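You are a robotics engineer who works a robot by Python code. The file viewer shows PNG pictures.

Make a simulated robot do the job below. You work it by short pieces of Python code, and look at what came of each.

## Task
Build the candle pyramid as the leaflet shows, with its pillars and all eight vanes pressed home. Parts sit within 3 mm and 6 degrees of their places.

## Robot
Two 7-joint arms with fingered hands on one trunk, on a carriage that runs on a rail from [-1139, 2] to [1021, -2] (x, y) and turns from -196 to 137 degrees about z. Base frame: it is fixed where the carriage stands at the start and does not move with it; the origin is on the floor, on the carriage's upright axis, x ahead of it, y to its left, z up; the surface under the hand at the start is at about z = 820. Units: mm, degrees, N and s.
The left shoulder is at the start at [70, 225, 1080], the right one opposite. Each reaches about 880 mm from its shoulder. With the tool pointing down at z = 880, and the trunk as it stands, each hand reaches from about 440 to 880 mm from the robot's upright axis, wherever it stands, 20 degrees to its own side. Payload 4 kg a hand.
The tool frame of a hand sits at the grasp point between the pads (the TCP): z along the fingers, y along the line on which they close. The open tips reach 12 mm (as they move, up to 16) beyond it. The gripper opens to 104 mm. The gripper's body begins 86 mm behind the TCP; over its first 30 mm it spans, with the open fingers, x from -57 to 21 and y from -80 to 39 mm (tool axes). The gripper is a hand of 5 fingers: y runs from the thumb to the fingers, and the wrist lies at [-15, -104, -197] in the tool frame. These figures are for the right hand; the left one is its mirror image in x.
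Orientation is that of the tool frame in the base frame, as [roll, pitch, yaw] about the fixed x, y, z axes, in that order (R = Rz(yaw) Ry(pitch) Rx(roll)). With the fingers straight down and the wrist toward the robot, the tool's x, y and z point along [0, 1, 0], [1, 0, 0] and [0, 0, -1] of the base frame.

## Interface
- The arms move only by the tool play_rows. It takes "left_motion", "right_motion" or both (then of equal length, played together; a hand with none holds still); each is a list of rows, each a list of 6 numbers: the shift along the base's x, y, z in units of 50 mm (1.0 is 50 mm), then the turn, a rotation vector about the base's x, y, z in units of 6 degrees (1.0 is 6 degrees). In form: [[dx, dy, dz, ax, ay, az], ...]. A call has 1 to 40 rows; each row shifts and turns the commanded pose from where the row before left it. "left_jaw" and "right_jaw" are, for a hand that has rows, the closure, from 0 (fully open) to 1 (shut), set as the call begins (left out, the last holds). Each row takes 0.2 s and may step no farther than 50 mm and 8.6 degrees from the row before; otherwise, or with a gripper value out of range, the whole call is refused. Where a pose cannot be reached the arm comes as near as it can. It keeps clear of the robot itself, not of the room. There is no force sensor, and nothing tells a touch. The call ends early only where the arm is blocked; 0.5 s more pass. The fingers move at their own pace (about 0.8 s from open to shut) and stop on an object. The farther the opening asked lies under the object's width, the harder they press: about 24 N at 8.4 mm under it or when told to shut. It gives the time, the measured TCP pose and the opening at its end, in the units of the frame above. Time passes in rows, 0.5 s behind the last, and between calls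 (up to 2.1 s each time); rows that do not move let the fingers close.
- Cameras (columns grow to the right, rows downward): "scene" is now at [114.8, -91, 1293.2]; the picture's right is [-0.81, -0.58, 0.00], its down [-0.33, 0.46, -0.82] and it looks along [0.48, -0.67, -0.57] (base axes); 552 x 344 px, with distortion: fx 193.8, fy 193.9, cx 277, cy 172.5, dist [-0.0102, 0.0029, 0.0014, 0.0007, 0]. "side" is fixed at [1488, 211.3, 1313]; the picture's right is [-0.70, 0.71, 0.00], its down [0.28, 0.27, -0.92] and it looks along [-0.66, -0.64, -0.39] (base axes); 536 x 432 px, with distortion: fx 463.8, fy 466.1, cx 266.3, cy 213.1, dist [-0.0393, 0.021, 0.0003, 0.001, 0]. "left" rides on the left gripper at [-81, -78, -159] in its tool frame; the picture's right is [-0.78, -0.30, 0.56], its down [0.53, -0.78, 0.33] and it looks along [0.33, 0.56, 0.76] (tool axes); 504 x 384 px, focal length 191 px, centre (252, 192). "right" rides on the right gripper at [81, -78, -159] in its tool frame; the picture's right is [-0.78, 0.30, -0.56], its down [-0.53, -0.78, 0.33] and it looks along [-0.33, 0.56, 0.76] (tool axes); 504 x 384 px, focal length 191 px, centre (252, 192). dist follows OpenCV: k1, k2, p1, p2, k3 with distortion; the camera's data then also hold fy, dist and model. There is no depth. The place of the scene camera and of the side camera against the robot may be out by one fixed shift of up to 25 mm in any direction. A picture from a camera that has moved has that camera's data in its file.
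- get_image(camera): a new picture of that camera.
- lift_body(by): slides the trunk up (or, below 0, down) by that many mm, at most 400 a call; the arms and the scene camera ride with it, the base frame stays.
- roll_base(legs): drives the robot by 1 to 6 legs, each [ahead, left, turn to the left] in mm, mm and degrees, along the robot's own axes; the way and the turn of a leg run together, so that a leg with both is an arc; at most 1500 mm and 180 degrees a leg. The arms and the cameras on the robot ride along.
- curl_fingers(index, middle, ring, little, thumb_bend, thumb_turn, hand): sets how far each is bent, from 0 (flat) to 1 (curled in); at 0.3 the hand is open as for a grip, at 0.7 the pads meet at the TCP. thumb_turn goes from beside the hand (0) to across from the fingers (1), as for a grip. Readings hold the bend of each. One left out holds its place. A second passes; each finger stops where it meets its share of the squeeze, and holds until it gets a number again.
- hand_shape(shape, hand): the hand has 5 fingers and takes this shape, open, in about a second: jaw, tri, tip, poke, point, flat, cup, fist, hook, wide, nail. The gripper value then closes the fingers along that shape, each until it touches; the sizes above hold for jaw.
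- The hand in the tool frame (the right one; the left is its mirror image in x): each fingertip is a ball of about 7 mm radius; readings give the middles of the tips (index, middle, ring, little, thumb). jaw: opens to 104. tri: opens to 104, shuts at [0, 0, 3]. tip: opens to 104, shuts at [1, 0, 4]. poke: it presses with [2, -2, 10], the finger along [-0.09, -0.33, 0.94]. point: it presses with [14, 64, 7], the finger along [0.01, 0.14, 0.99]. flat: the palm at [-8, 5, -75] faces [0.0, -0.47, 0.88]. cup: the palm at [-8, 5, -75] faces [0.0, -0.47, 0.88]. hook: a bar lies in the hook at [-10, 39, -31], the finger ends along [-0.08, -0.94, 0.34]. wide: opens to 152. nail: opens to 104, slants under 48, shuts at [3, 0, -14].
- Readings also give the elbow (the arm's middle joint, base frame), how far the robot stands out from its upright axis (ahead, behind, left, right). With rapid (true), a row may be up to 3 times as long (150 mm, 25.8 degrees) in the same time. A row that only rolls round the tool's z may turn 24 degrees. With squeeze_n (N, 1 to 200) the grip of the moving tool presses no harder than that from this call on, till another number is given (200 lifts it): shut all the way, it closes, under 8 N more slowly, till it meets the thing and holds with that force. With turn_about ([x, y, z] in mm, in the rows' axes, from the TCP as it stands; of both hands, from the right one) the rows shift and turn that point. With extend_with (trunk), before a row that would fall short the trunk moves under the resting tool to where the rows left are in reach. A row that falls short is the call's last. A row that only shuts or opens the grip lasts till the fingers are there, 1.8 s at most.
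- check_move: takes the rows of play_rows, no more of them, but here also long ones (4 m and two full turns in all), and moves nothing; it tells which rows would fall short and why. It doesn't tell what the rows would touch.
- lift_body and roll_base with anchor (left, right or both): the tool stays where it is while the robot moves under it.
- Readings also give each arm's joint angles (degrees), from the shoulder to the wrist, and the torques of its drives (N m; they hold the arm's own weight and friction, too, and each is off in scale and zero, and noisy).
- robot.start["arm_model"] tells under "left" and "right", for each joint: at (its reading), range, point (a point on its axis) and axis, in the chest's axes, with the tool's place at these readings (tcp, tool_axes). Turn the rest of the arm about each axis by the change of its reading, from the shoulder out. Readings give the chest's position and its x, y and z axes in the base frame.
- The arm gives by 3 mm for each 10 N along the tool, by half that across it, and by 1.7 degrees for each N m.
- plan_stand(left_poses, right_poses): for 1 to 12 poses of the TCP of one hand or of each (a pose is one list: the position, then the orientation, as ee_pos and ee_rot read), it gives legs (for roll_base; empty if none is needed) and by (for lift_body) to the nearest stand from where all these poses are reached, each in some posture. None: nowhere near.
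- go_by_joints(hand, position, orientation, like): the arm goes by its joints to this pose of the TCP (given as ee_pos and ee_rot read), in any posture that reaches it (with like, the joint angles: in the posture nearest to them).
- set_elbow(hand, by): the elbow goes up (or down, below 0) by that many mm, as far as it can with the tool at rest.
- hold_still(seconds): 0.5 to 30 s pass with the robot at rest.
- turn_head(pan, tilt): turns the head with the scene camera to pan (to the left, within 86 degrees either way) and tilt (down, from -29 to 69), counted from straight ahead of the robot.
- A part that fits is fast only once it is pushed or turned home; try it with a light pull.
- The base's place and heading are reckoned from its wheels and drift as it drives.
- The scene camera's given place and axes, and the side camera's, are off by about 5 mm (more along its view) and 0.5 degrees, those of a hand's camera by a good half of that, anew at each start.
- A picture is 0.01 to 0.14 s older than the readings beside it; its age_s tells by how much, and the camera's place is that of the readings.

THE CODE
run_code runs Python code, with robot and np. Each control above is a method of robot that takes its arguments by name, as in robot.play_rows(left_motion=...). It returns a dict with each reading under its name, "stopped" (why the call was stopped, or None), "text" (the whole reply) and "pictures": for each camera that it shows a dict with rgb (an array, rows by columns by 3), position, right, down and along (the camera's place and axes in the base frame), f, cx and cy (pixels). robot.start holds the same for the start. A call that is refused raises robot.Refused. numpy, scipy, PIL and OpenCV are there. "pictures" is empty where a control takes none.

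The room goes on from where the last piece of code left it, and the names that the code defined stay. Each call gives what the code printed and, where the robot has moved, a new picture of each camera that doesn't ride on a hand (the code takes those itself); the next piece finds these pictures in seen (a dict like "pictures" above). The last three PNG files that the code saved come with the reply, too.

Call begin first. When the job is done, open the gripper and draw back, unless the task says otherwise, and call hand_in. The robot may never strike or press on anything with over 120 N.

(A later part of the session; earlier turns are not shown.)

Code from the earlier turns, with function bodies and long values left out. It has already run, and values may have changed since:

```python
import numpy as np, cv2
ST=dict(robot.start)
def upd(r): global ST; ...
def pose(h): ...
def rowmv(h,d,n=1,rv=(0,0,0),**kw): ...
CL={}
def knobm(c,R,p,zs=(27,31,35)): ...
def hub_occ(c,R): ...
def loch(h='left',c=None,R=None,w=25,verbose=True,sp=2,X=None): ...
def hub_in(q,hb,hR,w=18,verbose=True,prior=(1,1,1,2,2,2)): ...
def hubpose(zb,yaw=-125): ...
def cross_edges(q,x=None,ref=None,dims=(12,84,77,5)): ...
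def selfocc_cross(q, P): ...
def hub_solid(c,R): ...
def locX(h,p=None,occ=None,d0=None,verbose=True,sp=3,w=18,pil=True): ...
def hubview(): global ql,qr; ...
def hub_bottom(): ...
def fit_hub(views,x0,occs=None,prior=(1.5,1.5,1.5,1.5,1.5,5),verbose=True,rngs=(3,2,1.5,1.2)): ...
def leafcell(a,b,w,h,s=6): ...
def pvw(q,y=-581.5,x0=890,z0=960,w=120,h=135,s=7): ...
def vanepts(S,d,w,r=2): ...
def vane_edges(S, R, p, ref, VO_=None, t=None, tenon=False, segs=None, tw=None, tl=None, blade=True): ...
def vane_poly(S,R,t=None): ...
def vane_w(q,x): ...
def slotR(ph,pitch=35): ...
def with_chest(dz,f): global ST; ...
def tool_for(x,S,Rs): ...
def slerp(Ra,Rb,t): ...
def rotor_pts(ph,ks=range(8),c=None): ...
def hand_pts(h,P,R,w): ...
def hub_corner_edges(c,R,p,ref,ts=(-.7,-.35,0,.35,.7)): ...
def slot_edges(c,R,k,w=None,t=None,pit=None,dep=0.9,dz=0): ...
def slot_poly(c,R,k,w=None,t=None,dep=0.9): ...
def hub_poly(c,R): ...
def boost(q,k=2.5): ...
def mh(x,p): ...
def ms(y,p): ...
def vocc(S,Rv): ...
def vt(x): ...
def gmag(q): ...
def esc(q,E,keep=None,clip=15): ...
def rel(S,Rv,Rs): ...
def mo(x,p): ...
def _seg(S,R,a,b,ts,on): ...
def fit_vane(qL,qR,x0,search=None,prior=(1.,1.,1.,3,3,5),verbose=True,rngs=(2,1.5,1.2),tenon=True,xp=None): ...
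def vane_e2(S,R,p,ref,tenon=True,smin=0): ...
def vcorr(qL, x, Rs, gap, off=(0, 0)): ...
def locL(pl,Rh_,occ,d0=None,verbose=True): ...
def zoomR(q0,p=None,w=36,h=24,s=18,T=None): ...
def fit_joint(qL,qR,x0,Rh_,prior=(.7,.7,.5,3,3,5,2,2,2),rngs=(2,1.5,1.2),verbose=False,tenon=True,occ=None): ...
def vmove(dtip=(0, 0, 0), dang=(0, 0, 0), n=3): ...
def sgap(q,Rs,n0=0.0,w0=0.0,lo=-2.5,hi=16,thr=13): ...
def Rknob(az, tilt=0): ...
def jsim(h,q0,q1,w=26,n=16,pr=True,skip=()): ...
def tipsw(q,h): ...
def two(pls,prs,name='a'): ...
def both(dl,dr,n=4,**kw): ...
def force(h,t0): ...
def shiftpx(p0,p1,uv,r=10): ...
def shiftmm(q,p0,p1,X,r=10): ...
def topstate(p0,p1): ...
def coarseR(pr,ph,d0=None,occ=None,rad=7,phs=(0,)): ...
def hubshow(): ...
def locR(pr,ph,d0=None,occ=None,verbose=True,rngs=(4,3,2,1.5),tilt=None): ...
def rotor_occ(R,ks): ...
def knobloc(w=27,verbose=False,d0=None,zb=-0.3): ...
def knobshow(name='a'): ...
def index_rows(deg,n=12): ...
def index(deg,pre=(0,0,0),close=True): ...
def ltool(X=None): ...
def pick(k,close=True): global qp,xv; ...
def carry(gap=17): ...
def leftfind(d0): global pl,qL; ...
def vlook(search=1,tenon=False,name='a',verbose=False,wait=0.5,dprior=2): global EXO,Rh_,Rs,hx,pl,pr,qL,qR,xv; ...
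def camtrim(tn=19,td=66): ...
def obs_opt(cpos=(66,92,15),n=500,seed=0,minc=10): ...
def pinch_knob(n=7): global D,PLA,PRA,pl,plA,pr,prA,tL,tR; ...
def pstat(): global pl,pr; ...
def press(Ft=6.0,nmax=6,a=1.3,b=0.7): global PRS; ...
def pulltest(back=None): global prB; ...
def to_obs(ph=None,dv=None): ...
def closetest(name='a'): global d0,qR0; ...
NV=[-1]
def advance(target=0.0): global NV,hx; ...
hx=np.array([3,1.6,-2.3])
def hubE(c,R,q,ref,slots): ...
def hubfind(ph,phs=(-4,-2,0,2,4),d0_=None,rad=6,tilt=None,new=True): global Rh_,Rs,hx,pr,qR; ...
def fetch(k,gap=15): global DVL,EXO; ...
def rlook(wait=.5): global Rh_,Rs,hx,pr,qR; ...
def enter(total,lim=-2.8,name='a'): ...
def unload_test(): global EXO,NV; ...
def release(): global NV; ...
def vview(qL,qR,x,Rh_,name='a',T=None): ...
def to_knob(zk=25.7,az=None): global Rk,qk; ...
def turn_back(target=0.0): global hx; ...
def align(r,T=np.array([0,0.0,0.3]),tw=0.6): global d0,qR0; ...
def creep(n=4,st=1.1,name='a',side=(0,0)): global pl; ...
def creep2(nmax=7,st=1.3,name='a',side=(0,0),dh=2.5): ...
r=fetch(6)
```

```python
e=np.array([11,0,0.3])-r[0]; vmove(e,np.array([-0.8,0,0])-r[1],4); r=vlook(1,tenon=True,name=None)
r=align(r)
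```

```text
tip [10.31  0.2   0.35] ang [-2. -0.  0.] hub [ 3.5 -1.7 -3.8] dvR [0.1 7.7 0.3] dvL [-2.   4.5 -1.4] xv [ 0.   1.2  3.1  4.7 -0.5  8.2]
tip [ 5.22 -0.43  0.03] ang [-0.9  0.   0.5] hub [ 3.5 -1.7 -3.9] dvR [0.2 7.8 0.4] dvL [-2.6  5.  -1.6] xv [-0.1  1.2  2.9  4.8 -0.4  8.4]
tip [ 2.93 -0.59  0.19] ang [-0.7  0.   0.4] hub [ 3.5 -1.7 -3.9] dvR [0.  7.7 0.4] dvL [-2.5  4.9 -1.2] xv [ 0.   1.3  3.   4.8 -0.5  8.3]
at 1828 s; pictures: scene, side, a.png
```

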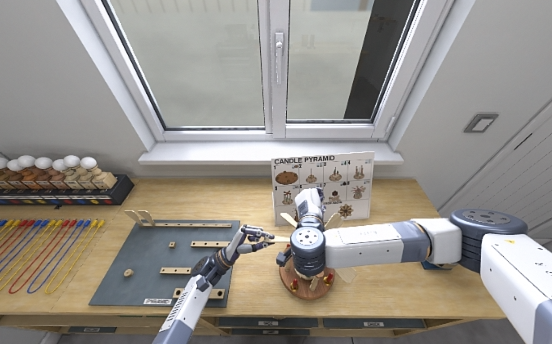

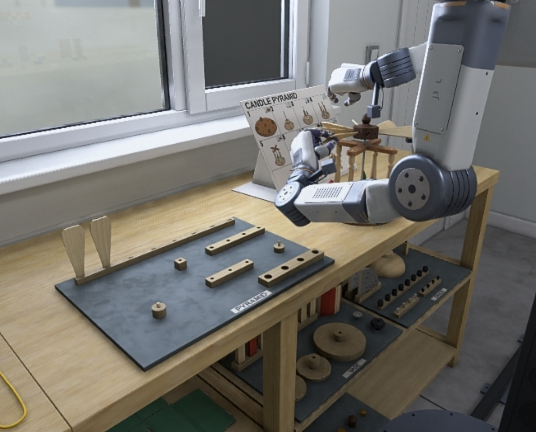

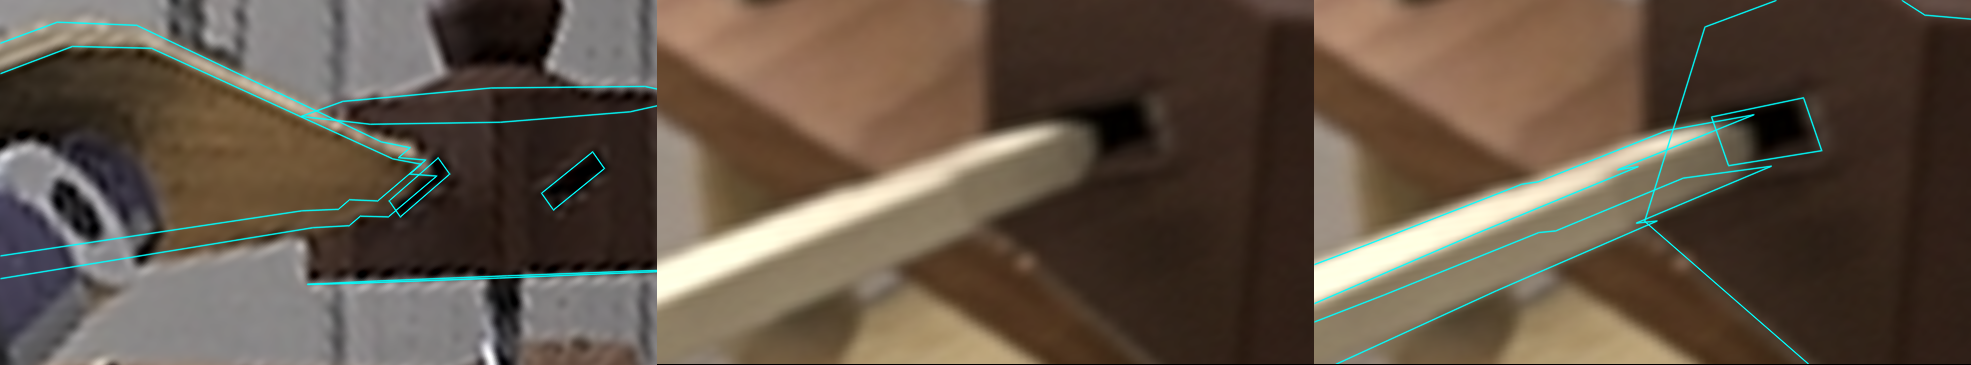

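```python
creep(5,st=1.2,side=(0.3,0.1))
```

```text
hub moved [0.01 0.   0.02] [ 3.5 -1.7 -3.8] L [ 618.4 -429.5 1036. ] gap [(4.8, 32), (12.8, 16)]
hub moved [-0.15 -0.05 -0.09] [ 3.6 -1.7 -4. ] L [ 616.4 -428.6 1035.4] gap [(3.8, 32), (11.0, 32)]
hub moved [-0.02 -0.02 -0.05] [ 3.5 -1.7 -3.8] L [ 616.4 -428.6 1035.4] gap [(3.3, 32), (10.6, 35)]
hub moved [-0.06 -0.04 -0.08] [ 3.5 -1.7 -3.8] L [ 616.  -430.2 1034.3] gap [(2.6, 29), (9.6, 32)]
hub moved [-0.06  0.01 -0.05] [ 3.2 -2.4 -4.3] L [ 613.6 -430.3 1035.8] gap [(1.2, 15), (7.7, 30)]
at 1834 s; pictures: scene, side, a.png
```

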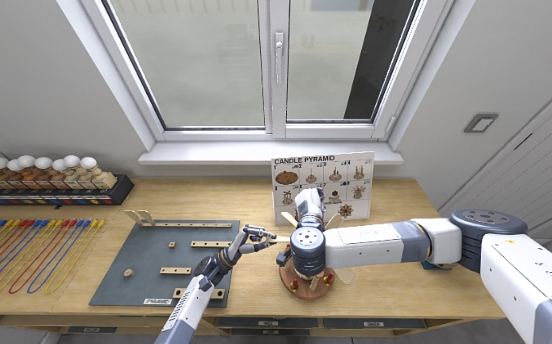

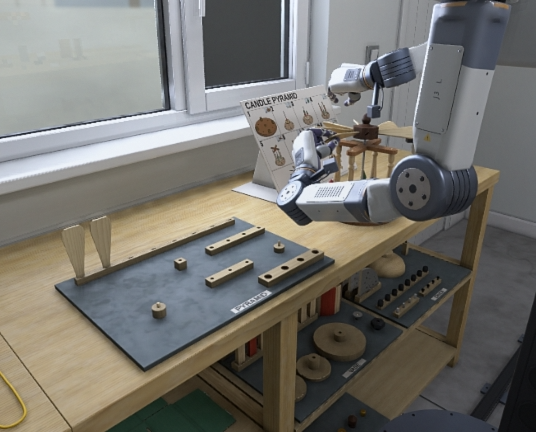

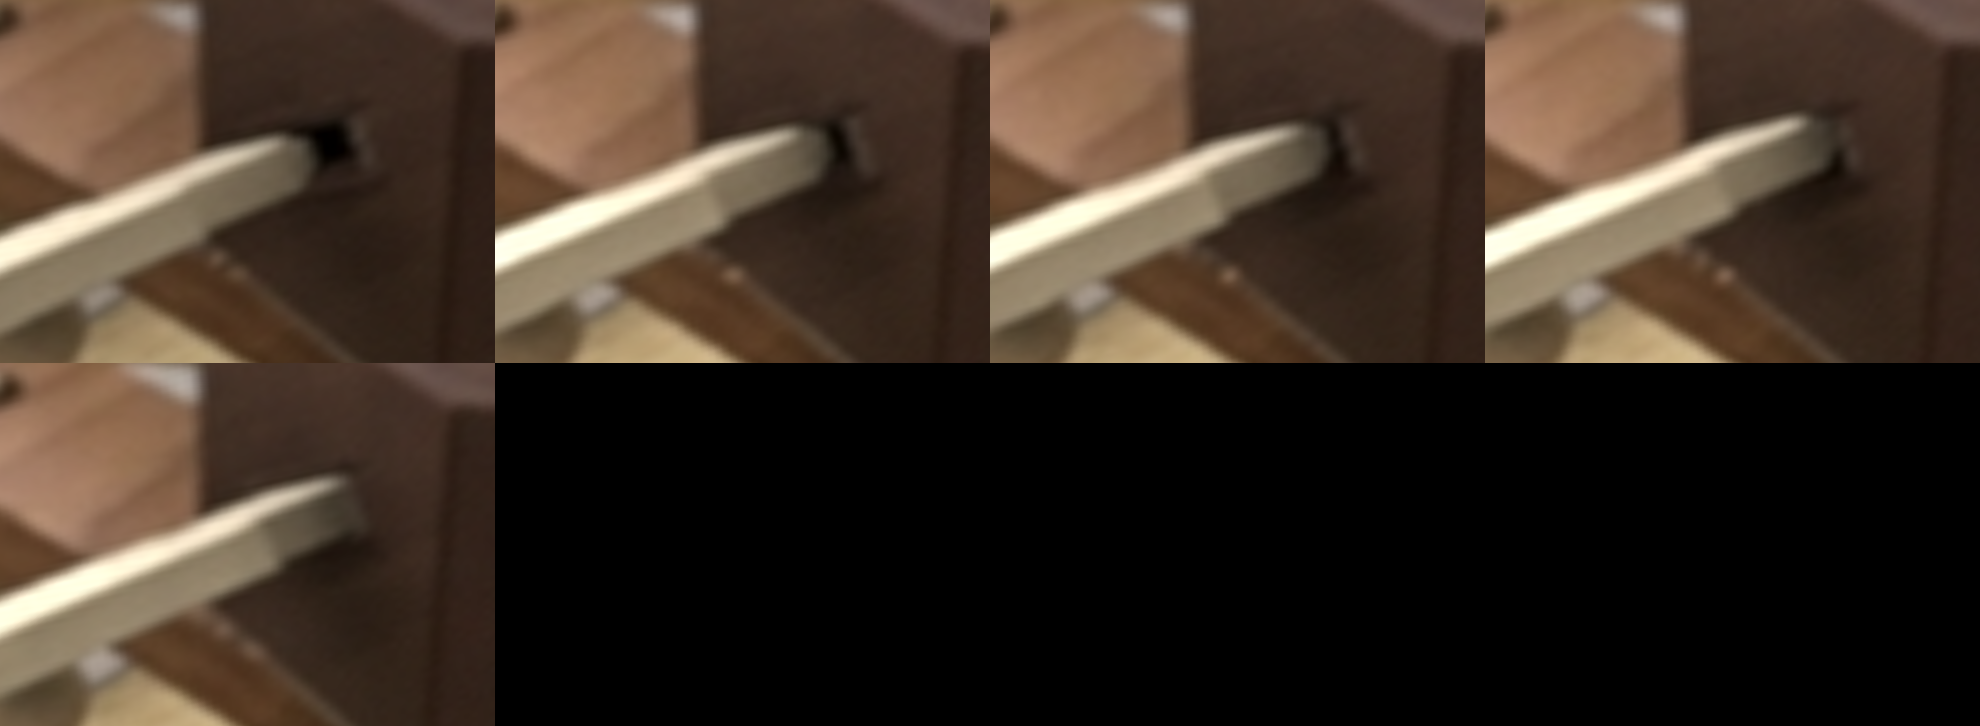

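```python
creep2(9,side=(0,-0.2))
```

```text
hub moved [-0.05  0.   -0.07] [ 3.4 -2.4 -4.9] L [ 612.1 -428.  1035.8] gap [(1.2, 17), (6.2, 36)]
hub moved [-0.    0.08  0.01] [ 3.4 -2.4 -5.5] L [ 611.7 -430.  1036.4] gap [(1.2, 17), (5.2, 35)]
hub moved [-0.08  0.04 -0.03] [ 3.4 -2.4 -5.7] L [ 609.3 -430.5 1035.7] gap [(1.1, 15), (3.2, 46)]
hub moved [-0.1   0.11  0.02] [ 3.3 -2.5 -5.2] L [ 609.5 -428.3 1035.5] gap [(2.2, 46)]
hub moved [-0.1   0.03 -0.04] [ 3.4 -2.5 -5.5] L [ 607.8 -428.8 1036. ] gap [(1.3, 45)]
hub moved [-0.12  0.06 -0.02] [ 3.3 -2.5 -5.3] L [ 606.4 -427.4 1035.1] gap [(0.4, 30)]
hub moved [-0.47  0.19 -0.07] [ 3.2 -2.6 -4.6] L [ 606.8 -428.5 1035.7] gap [(0.1, 23), (2.1, 14)]
hub moved [-0.74  0.37 -0.08] [ 3.2 -2.7 -4.8] L [ 606.3 -428.7 1035.7] gap [(0.1, 24), (2.2, 13)]
hub moved [-1.27  0.93 -0.06] [ 2.9 -1.9 -4.4] L [ 605.1 -428.6 1035.8] gap [(0.5, 28)]
seated
at 1846 s; pictures: scene, side, a.png
```

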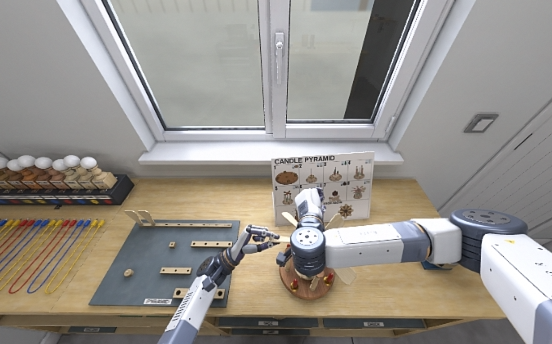

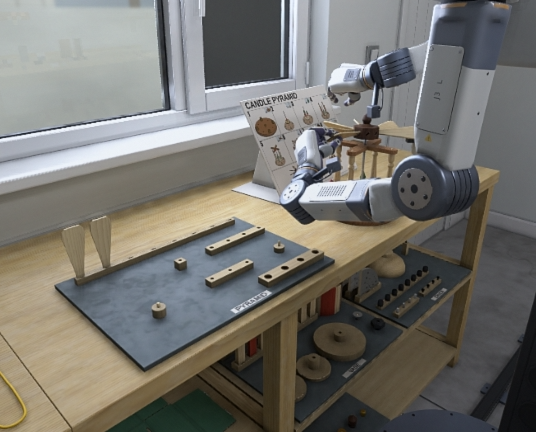

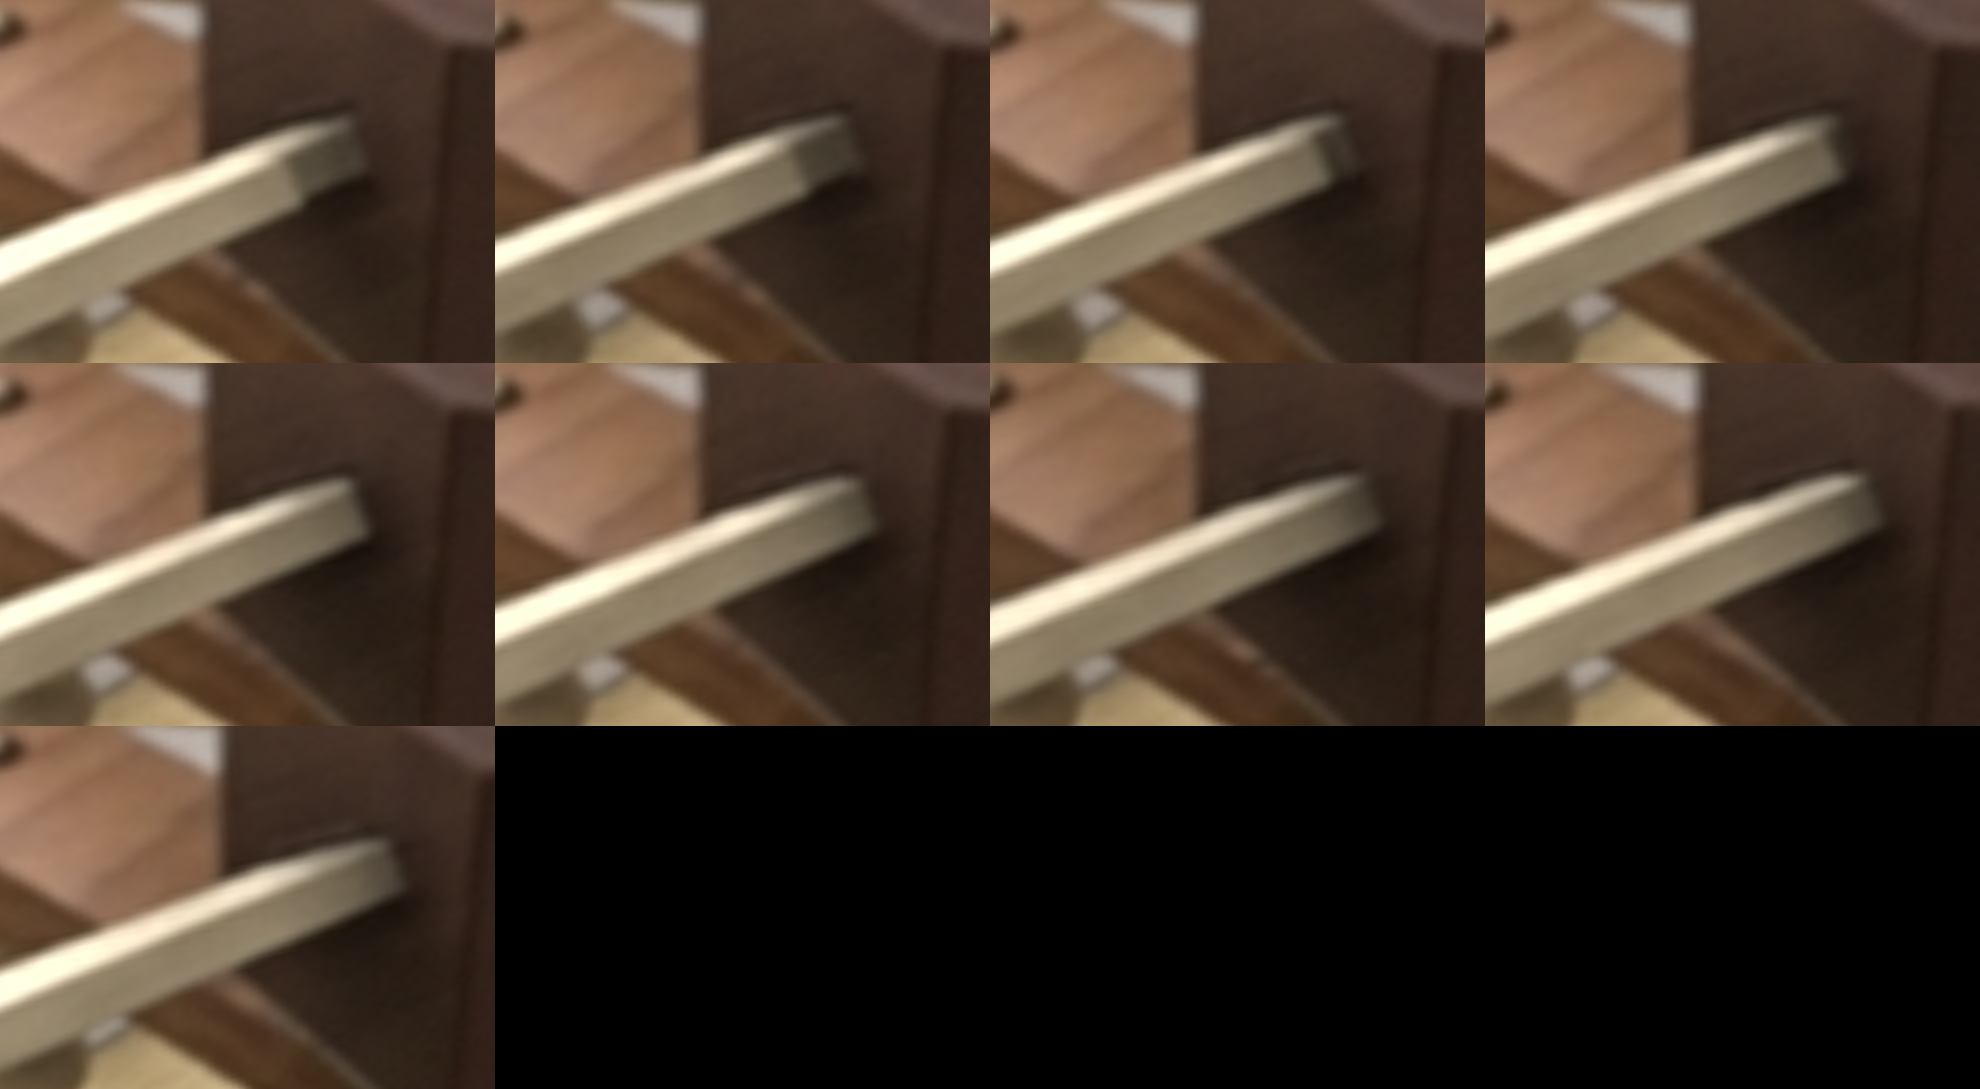

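```python
CL['rotor']=rotor_pts(hx[2],ks=NV+[0]); to_knob(); pinch_knob()
```

```text
((17.3, 'hub', [0.0, 27.0, 4.0]), [487.0, -424.0, 1094.0])
right at [ 484.9 -423.2 1095. ] err [-2.17  0.95  0.82] q [60.4, 44.3, -74.2, 94.4, 113.9, -73.5, -35.5] elbow [147.9, -299.4, 1292.4] tips [[0.0, 28.3, 4.1], [-9.7, -3.6, -47.8], [-0.1, -29.0, 3.1]]
knob err [  4.9   0.5 -32.8] [ 1.4  3.2 -0.3]
knob err [-0.1  1.9 -5.1] [-0.3  2.3 -0.3]
knob err [-0.6  0.   0.7] [ 0.1  2.6 -0.3] [ 490.8 -422.4 1060.8]
gap 23.5 tips [[0.6, 16.0, 4.3], [-7.7, -3.2, -47.9], [-24.6, -7.3, -56.6], [-36.1, -7.6, -62.2], [-0.2, -19.8, 3.0]]
gap 15.6 tips [[-0.9, 14.6, 4.1], [-8.7, -3.2, -49.3], [-25.0, -6.6, -58.3], [-36.1, -8.3, -64.5], [-0.4, -16.1, 3.6]]
on closing hub [0.4 0.2] cross [0.6 0.3] base [-0.   0.7] 15.0 [-0.9, 14.6, 4.1] [-0.4, -16.1, 3.6]
at 1858 s; pictures: scene, side, a.png
```

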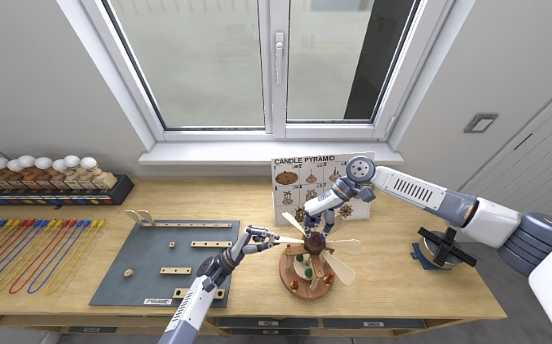

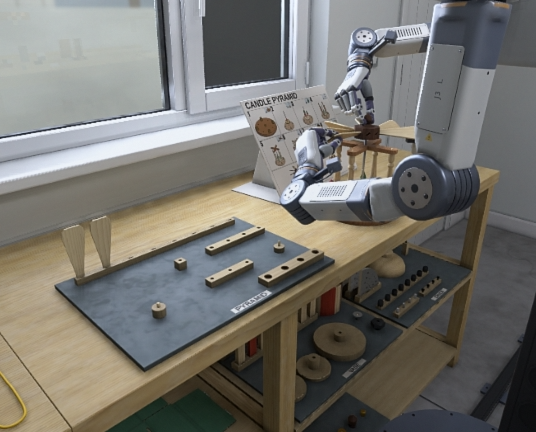

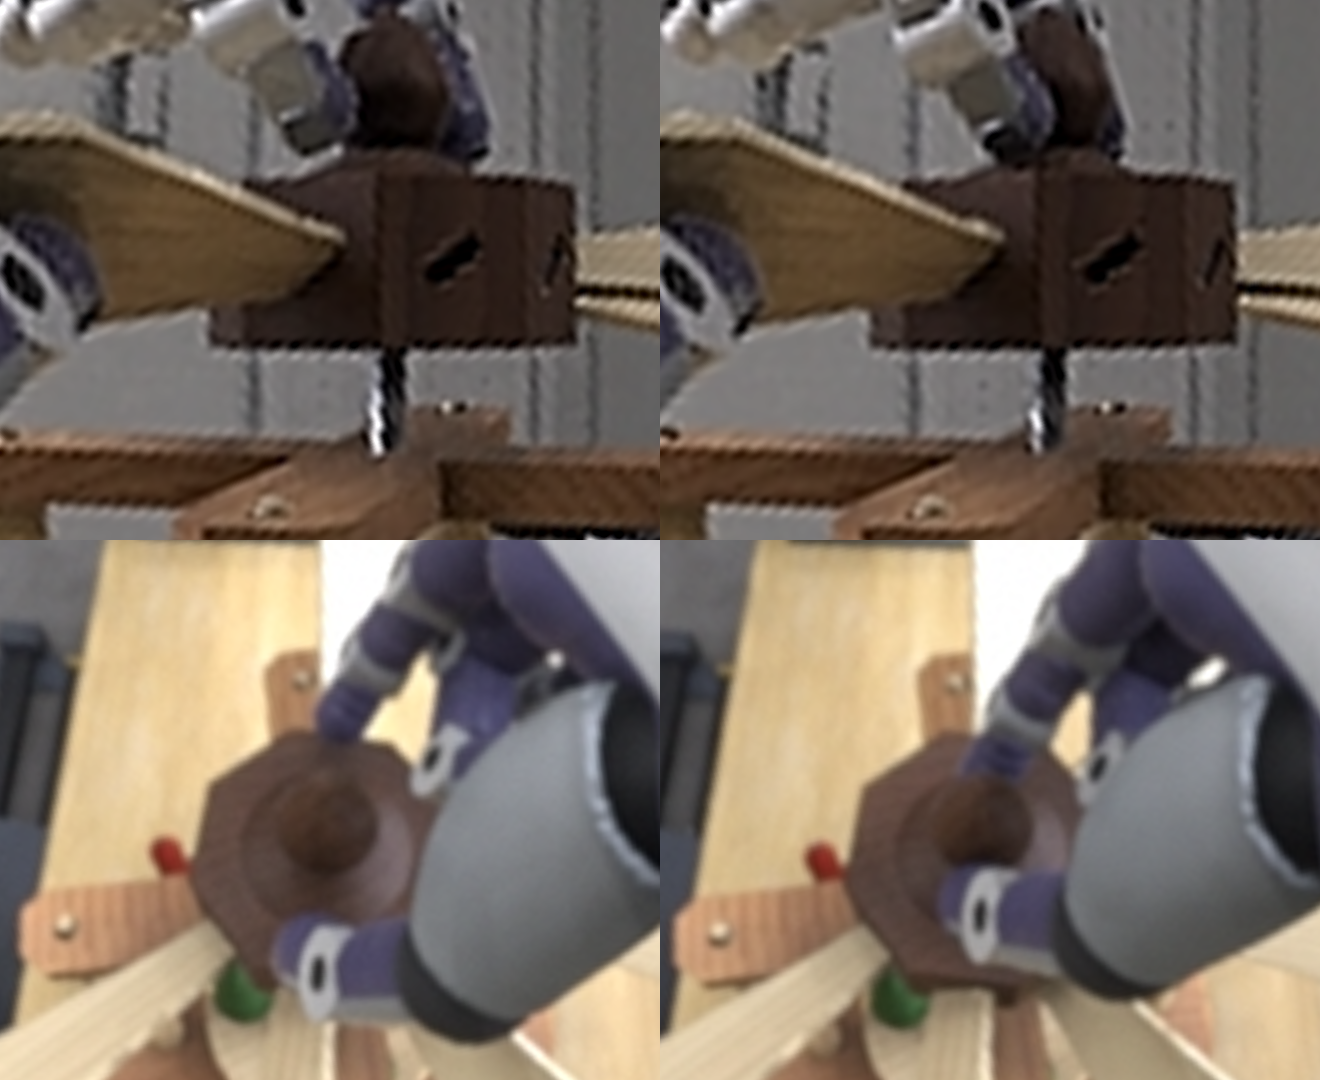

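```python
press(Ft=6.5)
```

```text
L [-0.1 -0.6 -0.1] R [ 1.3 -0.2  0.2] FL [-1.6  1.   1.1] FR [ 1.6 -0.6 -2.7] hub [-0.2  0. ] cross [-0.3  0. ] base [-0.3  0.2] thumbR -17.2
L [ 0.3  0.7 -0.7] R [ 2.1 -0.3 -0.3] FL [-2.   0.4  1. ] FR [ 2.5  0.4 -2. ] hub [-0.8  0. ] cross [-1.   0.2] base [-1.1  0.3] thumbR -17.2
L [-0.1  0.7  0.1] R [ 2.3  0.1 -0.9] FL [-3.   1.   1.9] FR [ 4.   0.3 -3.5] hub [-1.2 -0.1] cross [-1.4  0.2] base [-1.8  1.1] thumbR -18.4
L [-2.   0.2  0.9] R [ 2.4 -0.1 -1.1] FL [-3.4  1.   2.2] FR [ 4.1  0.1 -2.4] hub [-1.2  0.1] cross [-1.5  0.3] base [-1.8  1.3] thumbR -18.4
L [-6.  -0.2  0.6] R [ 3.3 -0.  -0.2] FL [-0.4  0.7  2.7] FR [ 2.5  1.4 -1.3] hub [-1.2  0.7] cross [-1.1  1. ] base [-2.9  4.5] thumbR -17.6
pressed (6.5, 3.5, np.float64(1.4433929274349953)) peak 3.7347186124680167
at 1866 s; pictures: scene, side, a.png
```

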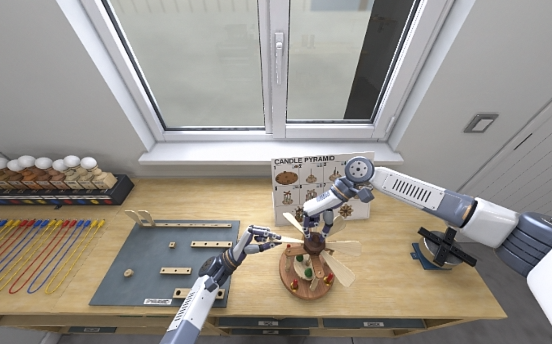

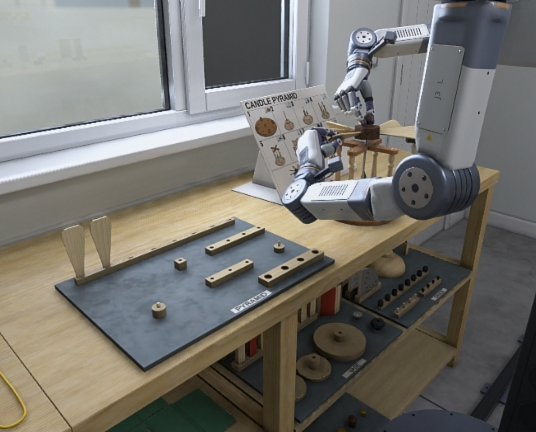

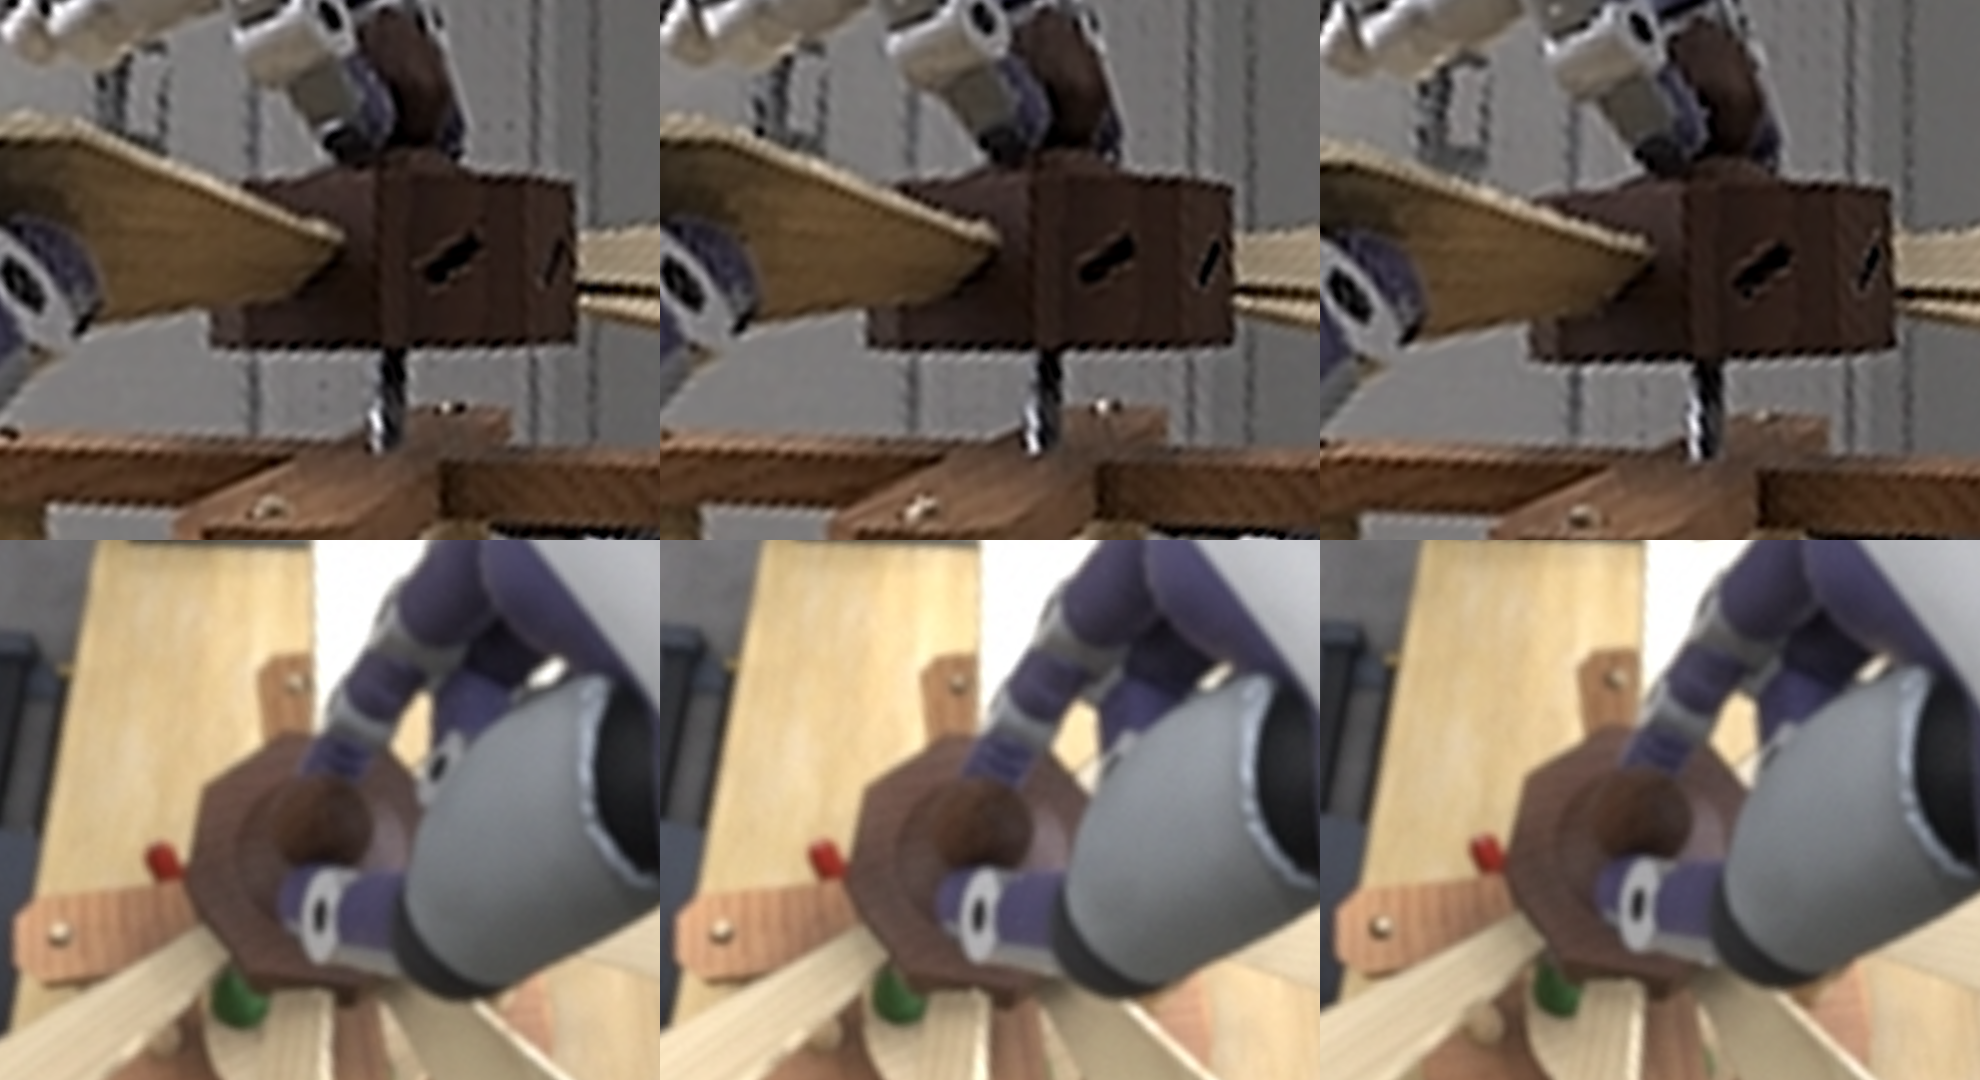

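```python
unload_test()
```

```text
gap 42.2 tips [[0.5, 27.5, 4.3], [-9.2, -3.7, -46.9], [-25.6, -8.4, -55.8], [-36.4, -8.8, -63.0], [-0.5, -28.9, 3.4]]
((17.9, 'rotor', [0.0, -28.0, 2.0]), [493.0, -421.0, 1066.0])
right at [ 464.7 -514.4 1134.1] err [-0.81  0.22 -0.9 ] q [63.6, 28.4, -97.2, 121.3, -7.8, -110.6, 45.4] elbow [226.4, -347.5, 1270.3] tips [[0.5, 27.5, 4.3], [-9.2, -3.7, -46.9], [-0.5, -28.9, 3.4]]
hub [ 2.  -1.1 -7. ] dv [2.3 3.3 1.6] [(np.float64(19.0), np.float64(-7.0)), (np.float64(18.6), np.float64(-7.0)), (np.float64(18.6), np.float64(-7.0))]
hub moved [-0.07 -0.06 -0.05] [ 2.3 -0.8 -7.4] L [ 598.4 -428.6 1036.6] gap [(0.3, 29), (2.5, 15)]
hub [ 3.5 -1.  -5.9] dv [1.5 5.1 1.5] [(np.float64(19.4), np.float64(-5.9)), (np.float64(19.4), np.float64(-5.9)), (np.float64(19.4), np.float64(-5.9))]
hub moved [ 1.01 -1.65  0.05] [ 3.5 -1.  -5.9] L [ 599.6 -428.9 1035.4] gap [(0.5, 27), (2.8, 17)]
hub [ 4.1 -0.6 -6.3] dv [0.  5.2 1.4] [(np.float64(18.6), np.float64(-6.3)), (np.float64(18.6), np.float64(-6.3)), (np.float64(18.6), np.float64(-6.3))]
hub moved [ 2.46 -1.57  0.18] [ 4.1 -0.6 -6.3] L [ 600.9 -428.6 1034.5] gap [(0.5, 23), (2.2, 13), (3.3, 14)]
hub [ 1.8 -0.7 -6.5] dv [-1.1  5.4  1.5] [(np.float64(19.0), np.float64(-6.5)), (np.float64(19.0), np.float64(-6.5)), (np.float64(19.0), np.float64(-6.5))]
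hub moved [ 3.57 -1.62  0.11] [ 1.8 -0.7 -6.5] L [ 601.4 -429.5 1034.6] gap [(0.5, 24)]
hub [ 3.6 -0.6 -6.2] dv [-1.5  5.5  1.5] [(np.float64(19.2), np.float64(-6.2)), (np.float64(19.2), np.float64(-6.2)), (np.float64(18.2), np.float64(-7.5))]
hub moved [ 4.02 -1.78  0.1 ] [ 3.6 -0.6 -6.2] L [ 601.9 -429.1 1034.5] gap [(0.5, 21), (2.7, 15)]
hub [ 3.9 -1.4 -5.9] dv [1.8 4.9 1.4] [(np.float64(19.1), np.float64(-5.9)), (np.float64(19.1), np.float64(-5.9)), (np.float64(19.1), np.float64(-5.9))]
hub moved [ 0.66 -1.52  0.14] [ 3.9 -1.4 -5.9] L [ 598.9 -429.8 1035. ] gap [(0.5, 23), (2.3, 15)]
at 1883 s; pictures: scene, side, a.png
```

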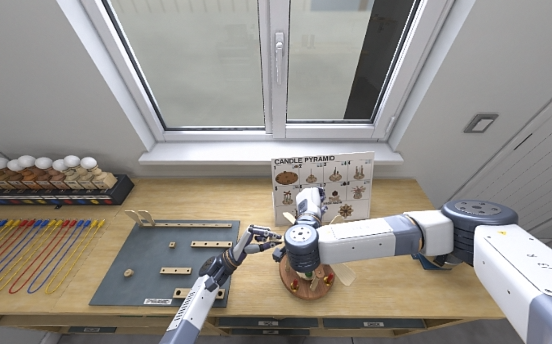

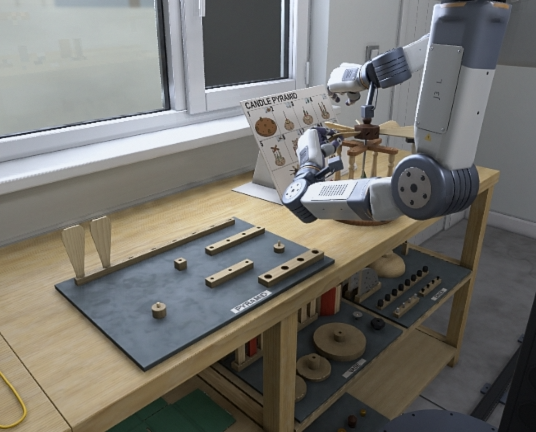

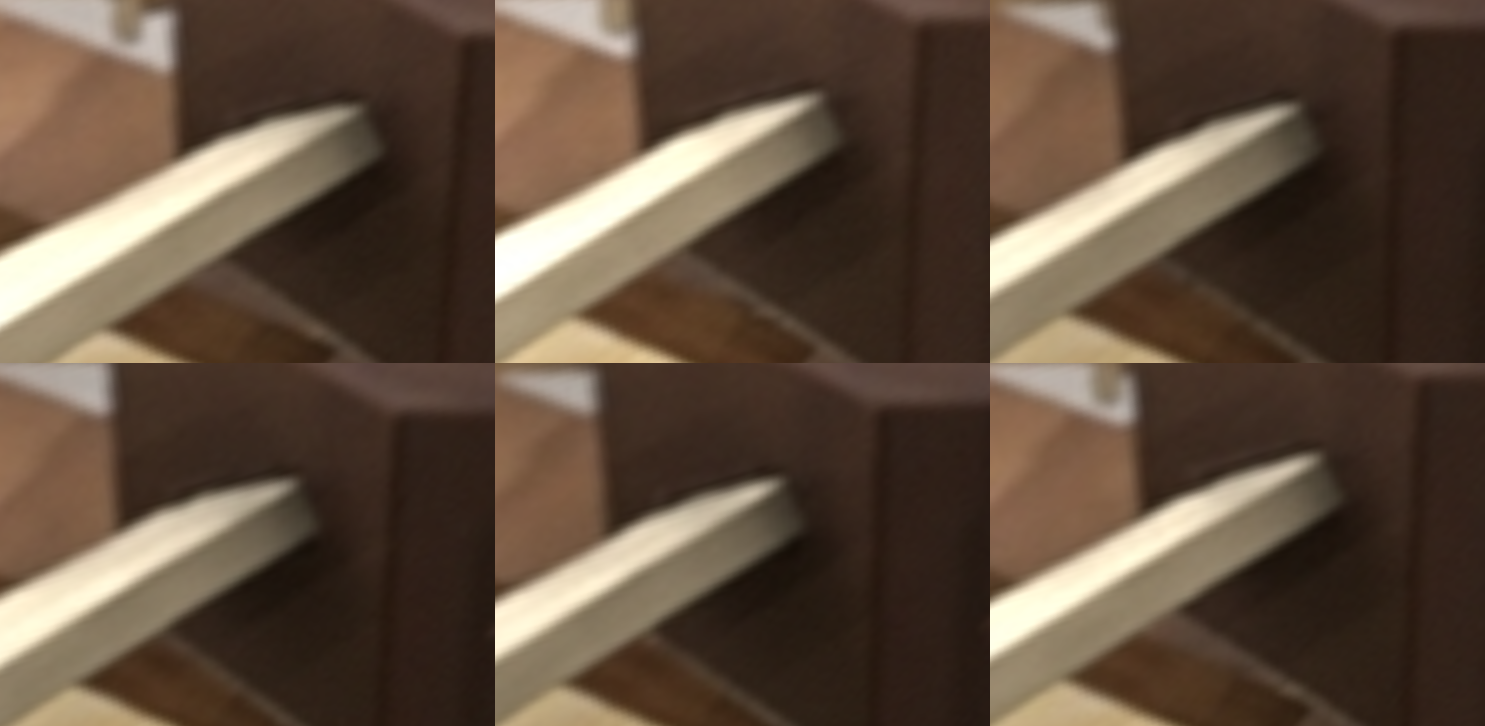

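```python
release(); print(NV)
rowmv('right',[0,0,28],3); P0=pose('right')[0]
upd(robot.set_elbow(hand='right',by=-55)); print(ST['right_joint angles'],ST['right_elbow'],pose('right')[0]-P0)
advance(0.0); print(NV,ST['right_joint angles'])
```

```text
gap 23.8 tips [[-0.2, 19.1, 4.2], [9.1, -5.2, -46.5], [24.9, -7.2, -55.0], [37.0, -8.4, -61.9], [0.5, -19.6, 2.8]]
hub [  2.2  -2.9 -10. ] dv [2.6 5.4 1.5] [(np.float64(18.6), np.float64(-10.0)), (np.float64(18.6), np.float64(-10.0)), (np.float64(18.6), np.float64(-10.0))]
[-5, -4, -3, -2, -1, 0]
[49.7, 28.1, -84.6, 119.5, -19.3, -107.2, 34.2] [230.8, -311.0, 1205.8] [ 1.8 -0.3  0.4]
((16.0, 'hub', [0.0, 27.0, 4.0]), [485.0, -422.0, 1094.0])
right at [ 485.5 -424.1 1093.6] err [ 0.39 -1.74 -0.58] q [46.4, 42.1, -54.7, 96.9, 102.8, -79.8, -27.8] elbow [159.2, -271.6, 1237.3] tips [[0.2, 27.7, 3.7], [-9.2, -3.7, -46.9], [0.6, -28.8, 2.9]]
knob err [  4.6   1.5 -33.3] [ 1.4  3.8 -0.3]
knob err [-0.2  0.2 -2.3] [ 0.2  2.7 -0.3]
knob err [-0.7  0.4  0. ] [ 0.8  2.7 -0.3] [ 491.2 -423.  1062.4]
gap 26.5 tips [[0.5, 20.3, 3.9], [-9.2, -3.7, -46.9], [-24.9, -7.1, -55.8], [-37.8, -8.0, -62.4], [0.2, -19.8, 1.9]]
gap 17.0 tips [[0.0, 15.4, 4.2], [-8.1, -3.6, -51.1], [-25.0, -7.1, -59.7], [-36.4, -7.1, -66.6], [0.2, -15.8, 3.5]]
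indexed [0. 0. 3.] [0.0, 15.4, 4.2] [0.2, -15.8, 3.5]
gap 39.3 tips [[0.1, 27.6, 3.4], [-9.3, -4.2, -48.0], [-23.7, -8.4, -55.5], [-36.4, -7.9, -63.1], [-0.1, -28.1, 3.3]]
((21.4, 'rotor', [0.0, -28.0, 2.0]), [491.0, -422.0, 1069.0])
right at [ 470.6 -514.  1133.4] err [-0.7   1.13 -1.6 ] q [49.8, 30.0, -84.1, 122.8, -19.4, -104.3, 32.0] elbow [218.4, -307.0, 1213.2] tips [[0.1, 27.6, 3.4], [-9.3, -4.2, -48.0], [-0.1, -28.1, 3.3]]
hub [ 3.1 -3.  -0.3] dv [1.9 3.9 1. ] [(np.float64(22.0), np.float64(-0.3)), (np.float64(21.9), np.float64(-2.2)), (np.float64(21.9), np.float64(-2.2))]
[-6, -5, -4, -3, -2, -1] [46.5, 30.2, -86.0, 118.5, -22.3, -99.9, 35.2]
at 1914 s; pictures: scene, side, a.png
```

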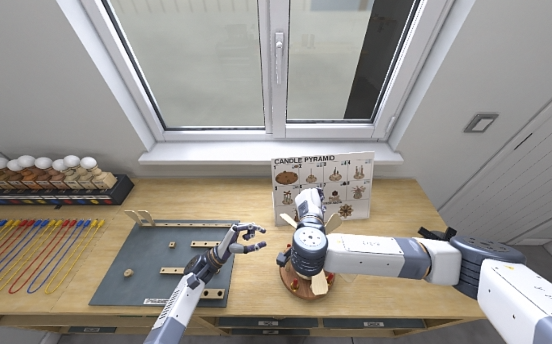

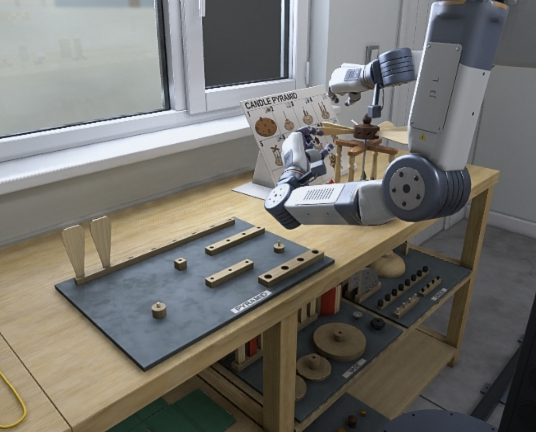

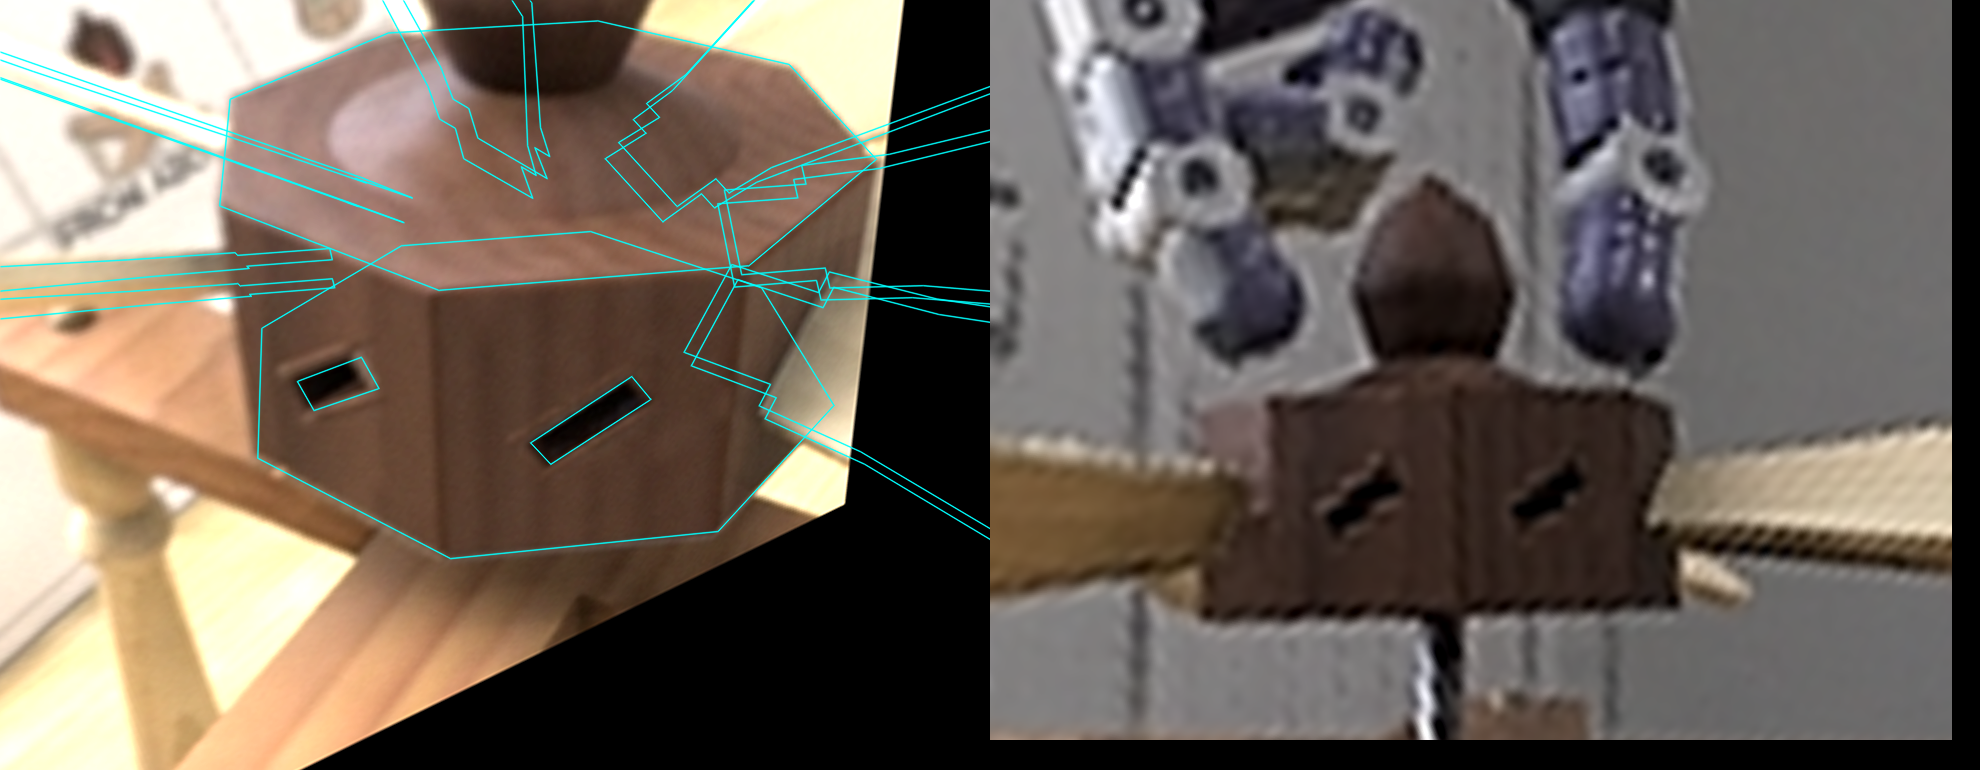

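```python
r=fetch(7)
```

```text
((34.6, 'vane8', [-0.0, 18.0, 4.0]), [1129.0, -585.0, 966.0]) (49.5, 'hub', 6, array([ 661., -434., 1050.]))
left at [1126.7 -585.6  969. ] err [-1.96 -1.09  2.97] q [15.7, 47.3, -8.7, 70.3, 52.2, -44.1, -5.9] elbow [1068.7, -153.1, 1190.5] tips [[0.3, 17.8, 3.6], [9.4, -4.1, -47.2], [0.5, -19.6, 2.8]]
loc: too few 0
hover [  1.3   1.5 -40.6] [0. 0. 0.]
loc: too few 0
down [ 0.5 -1.2  0.8]
loc: too few 0
trim [0.7 1.2 0.9]
gap 9.9 tips [[-1.3, 9.3, 2.8], [9.4, -4.1, -47.2], [24.9, -7.2, -55.0], [37.0, -8.4, -61.9], [0.3, -10.1, 2.1]]
gap 0.0 tips [[-2.0, 2.2, 4.3], [8.4, -3.6, -53.2], [25.0, -6.6, -59.9], [36.2, -8.1, -67.2], [-0.2, -9.2, 4.4]]
((12.4, 'hub', [1.0, -7.0, 90.0]), [629.0, -419.0, 1040.0]) (41.1, 'hub', 6, array([ 629., -419., 1040.]))
left at [ 628.8 -419.5 1040.5] err [-0.41 -0.16  0.35] q [24.8, 36.7, -79.3, 77.3, 33.2, 65.0, 56.6] elbow [1009.4, -191.3, 1150.7] tips [[-1.9, 3.7, 4.3], [9.5, -2.5, -58.9], [-0.5, -8.1, 2.9]]
left dv [ 0.4  3.7 -1.7]
tip [13.52  0.68  6.72] ang [-1.5  4.5 -0.5] hub [ 3.1 -3.  -0.3] dvR [1.7 3.8 0.9] dvL [ 0.1  3.8 -1.3] xv [ 3.   0.5  4.7  0.8 -0.1  6.6]
at 1937 s; pictures: scene, side, b.png, a.png
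```

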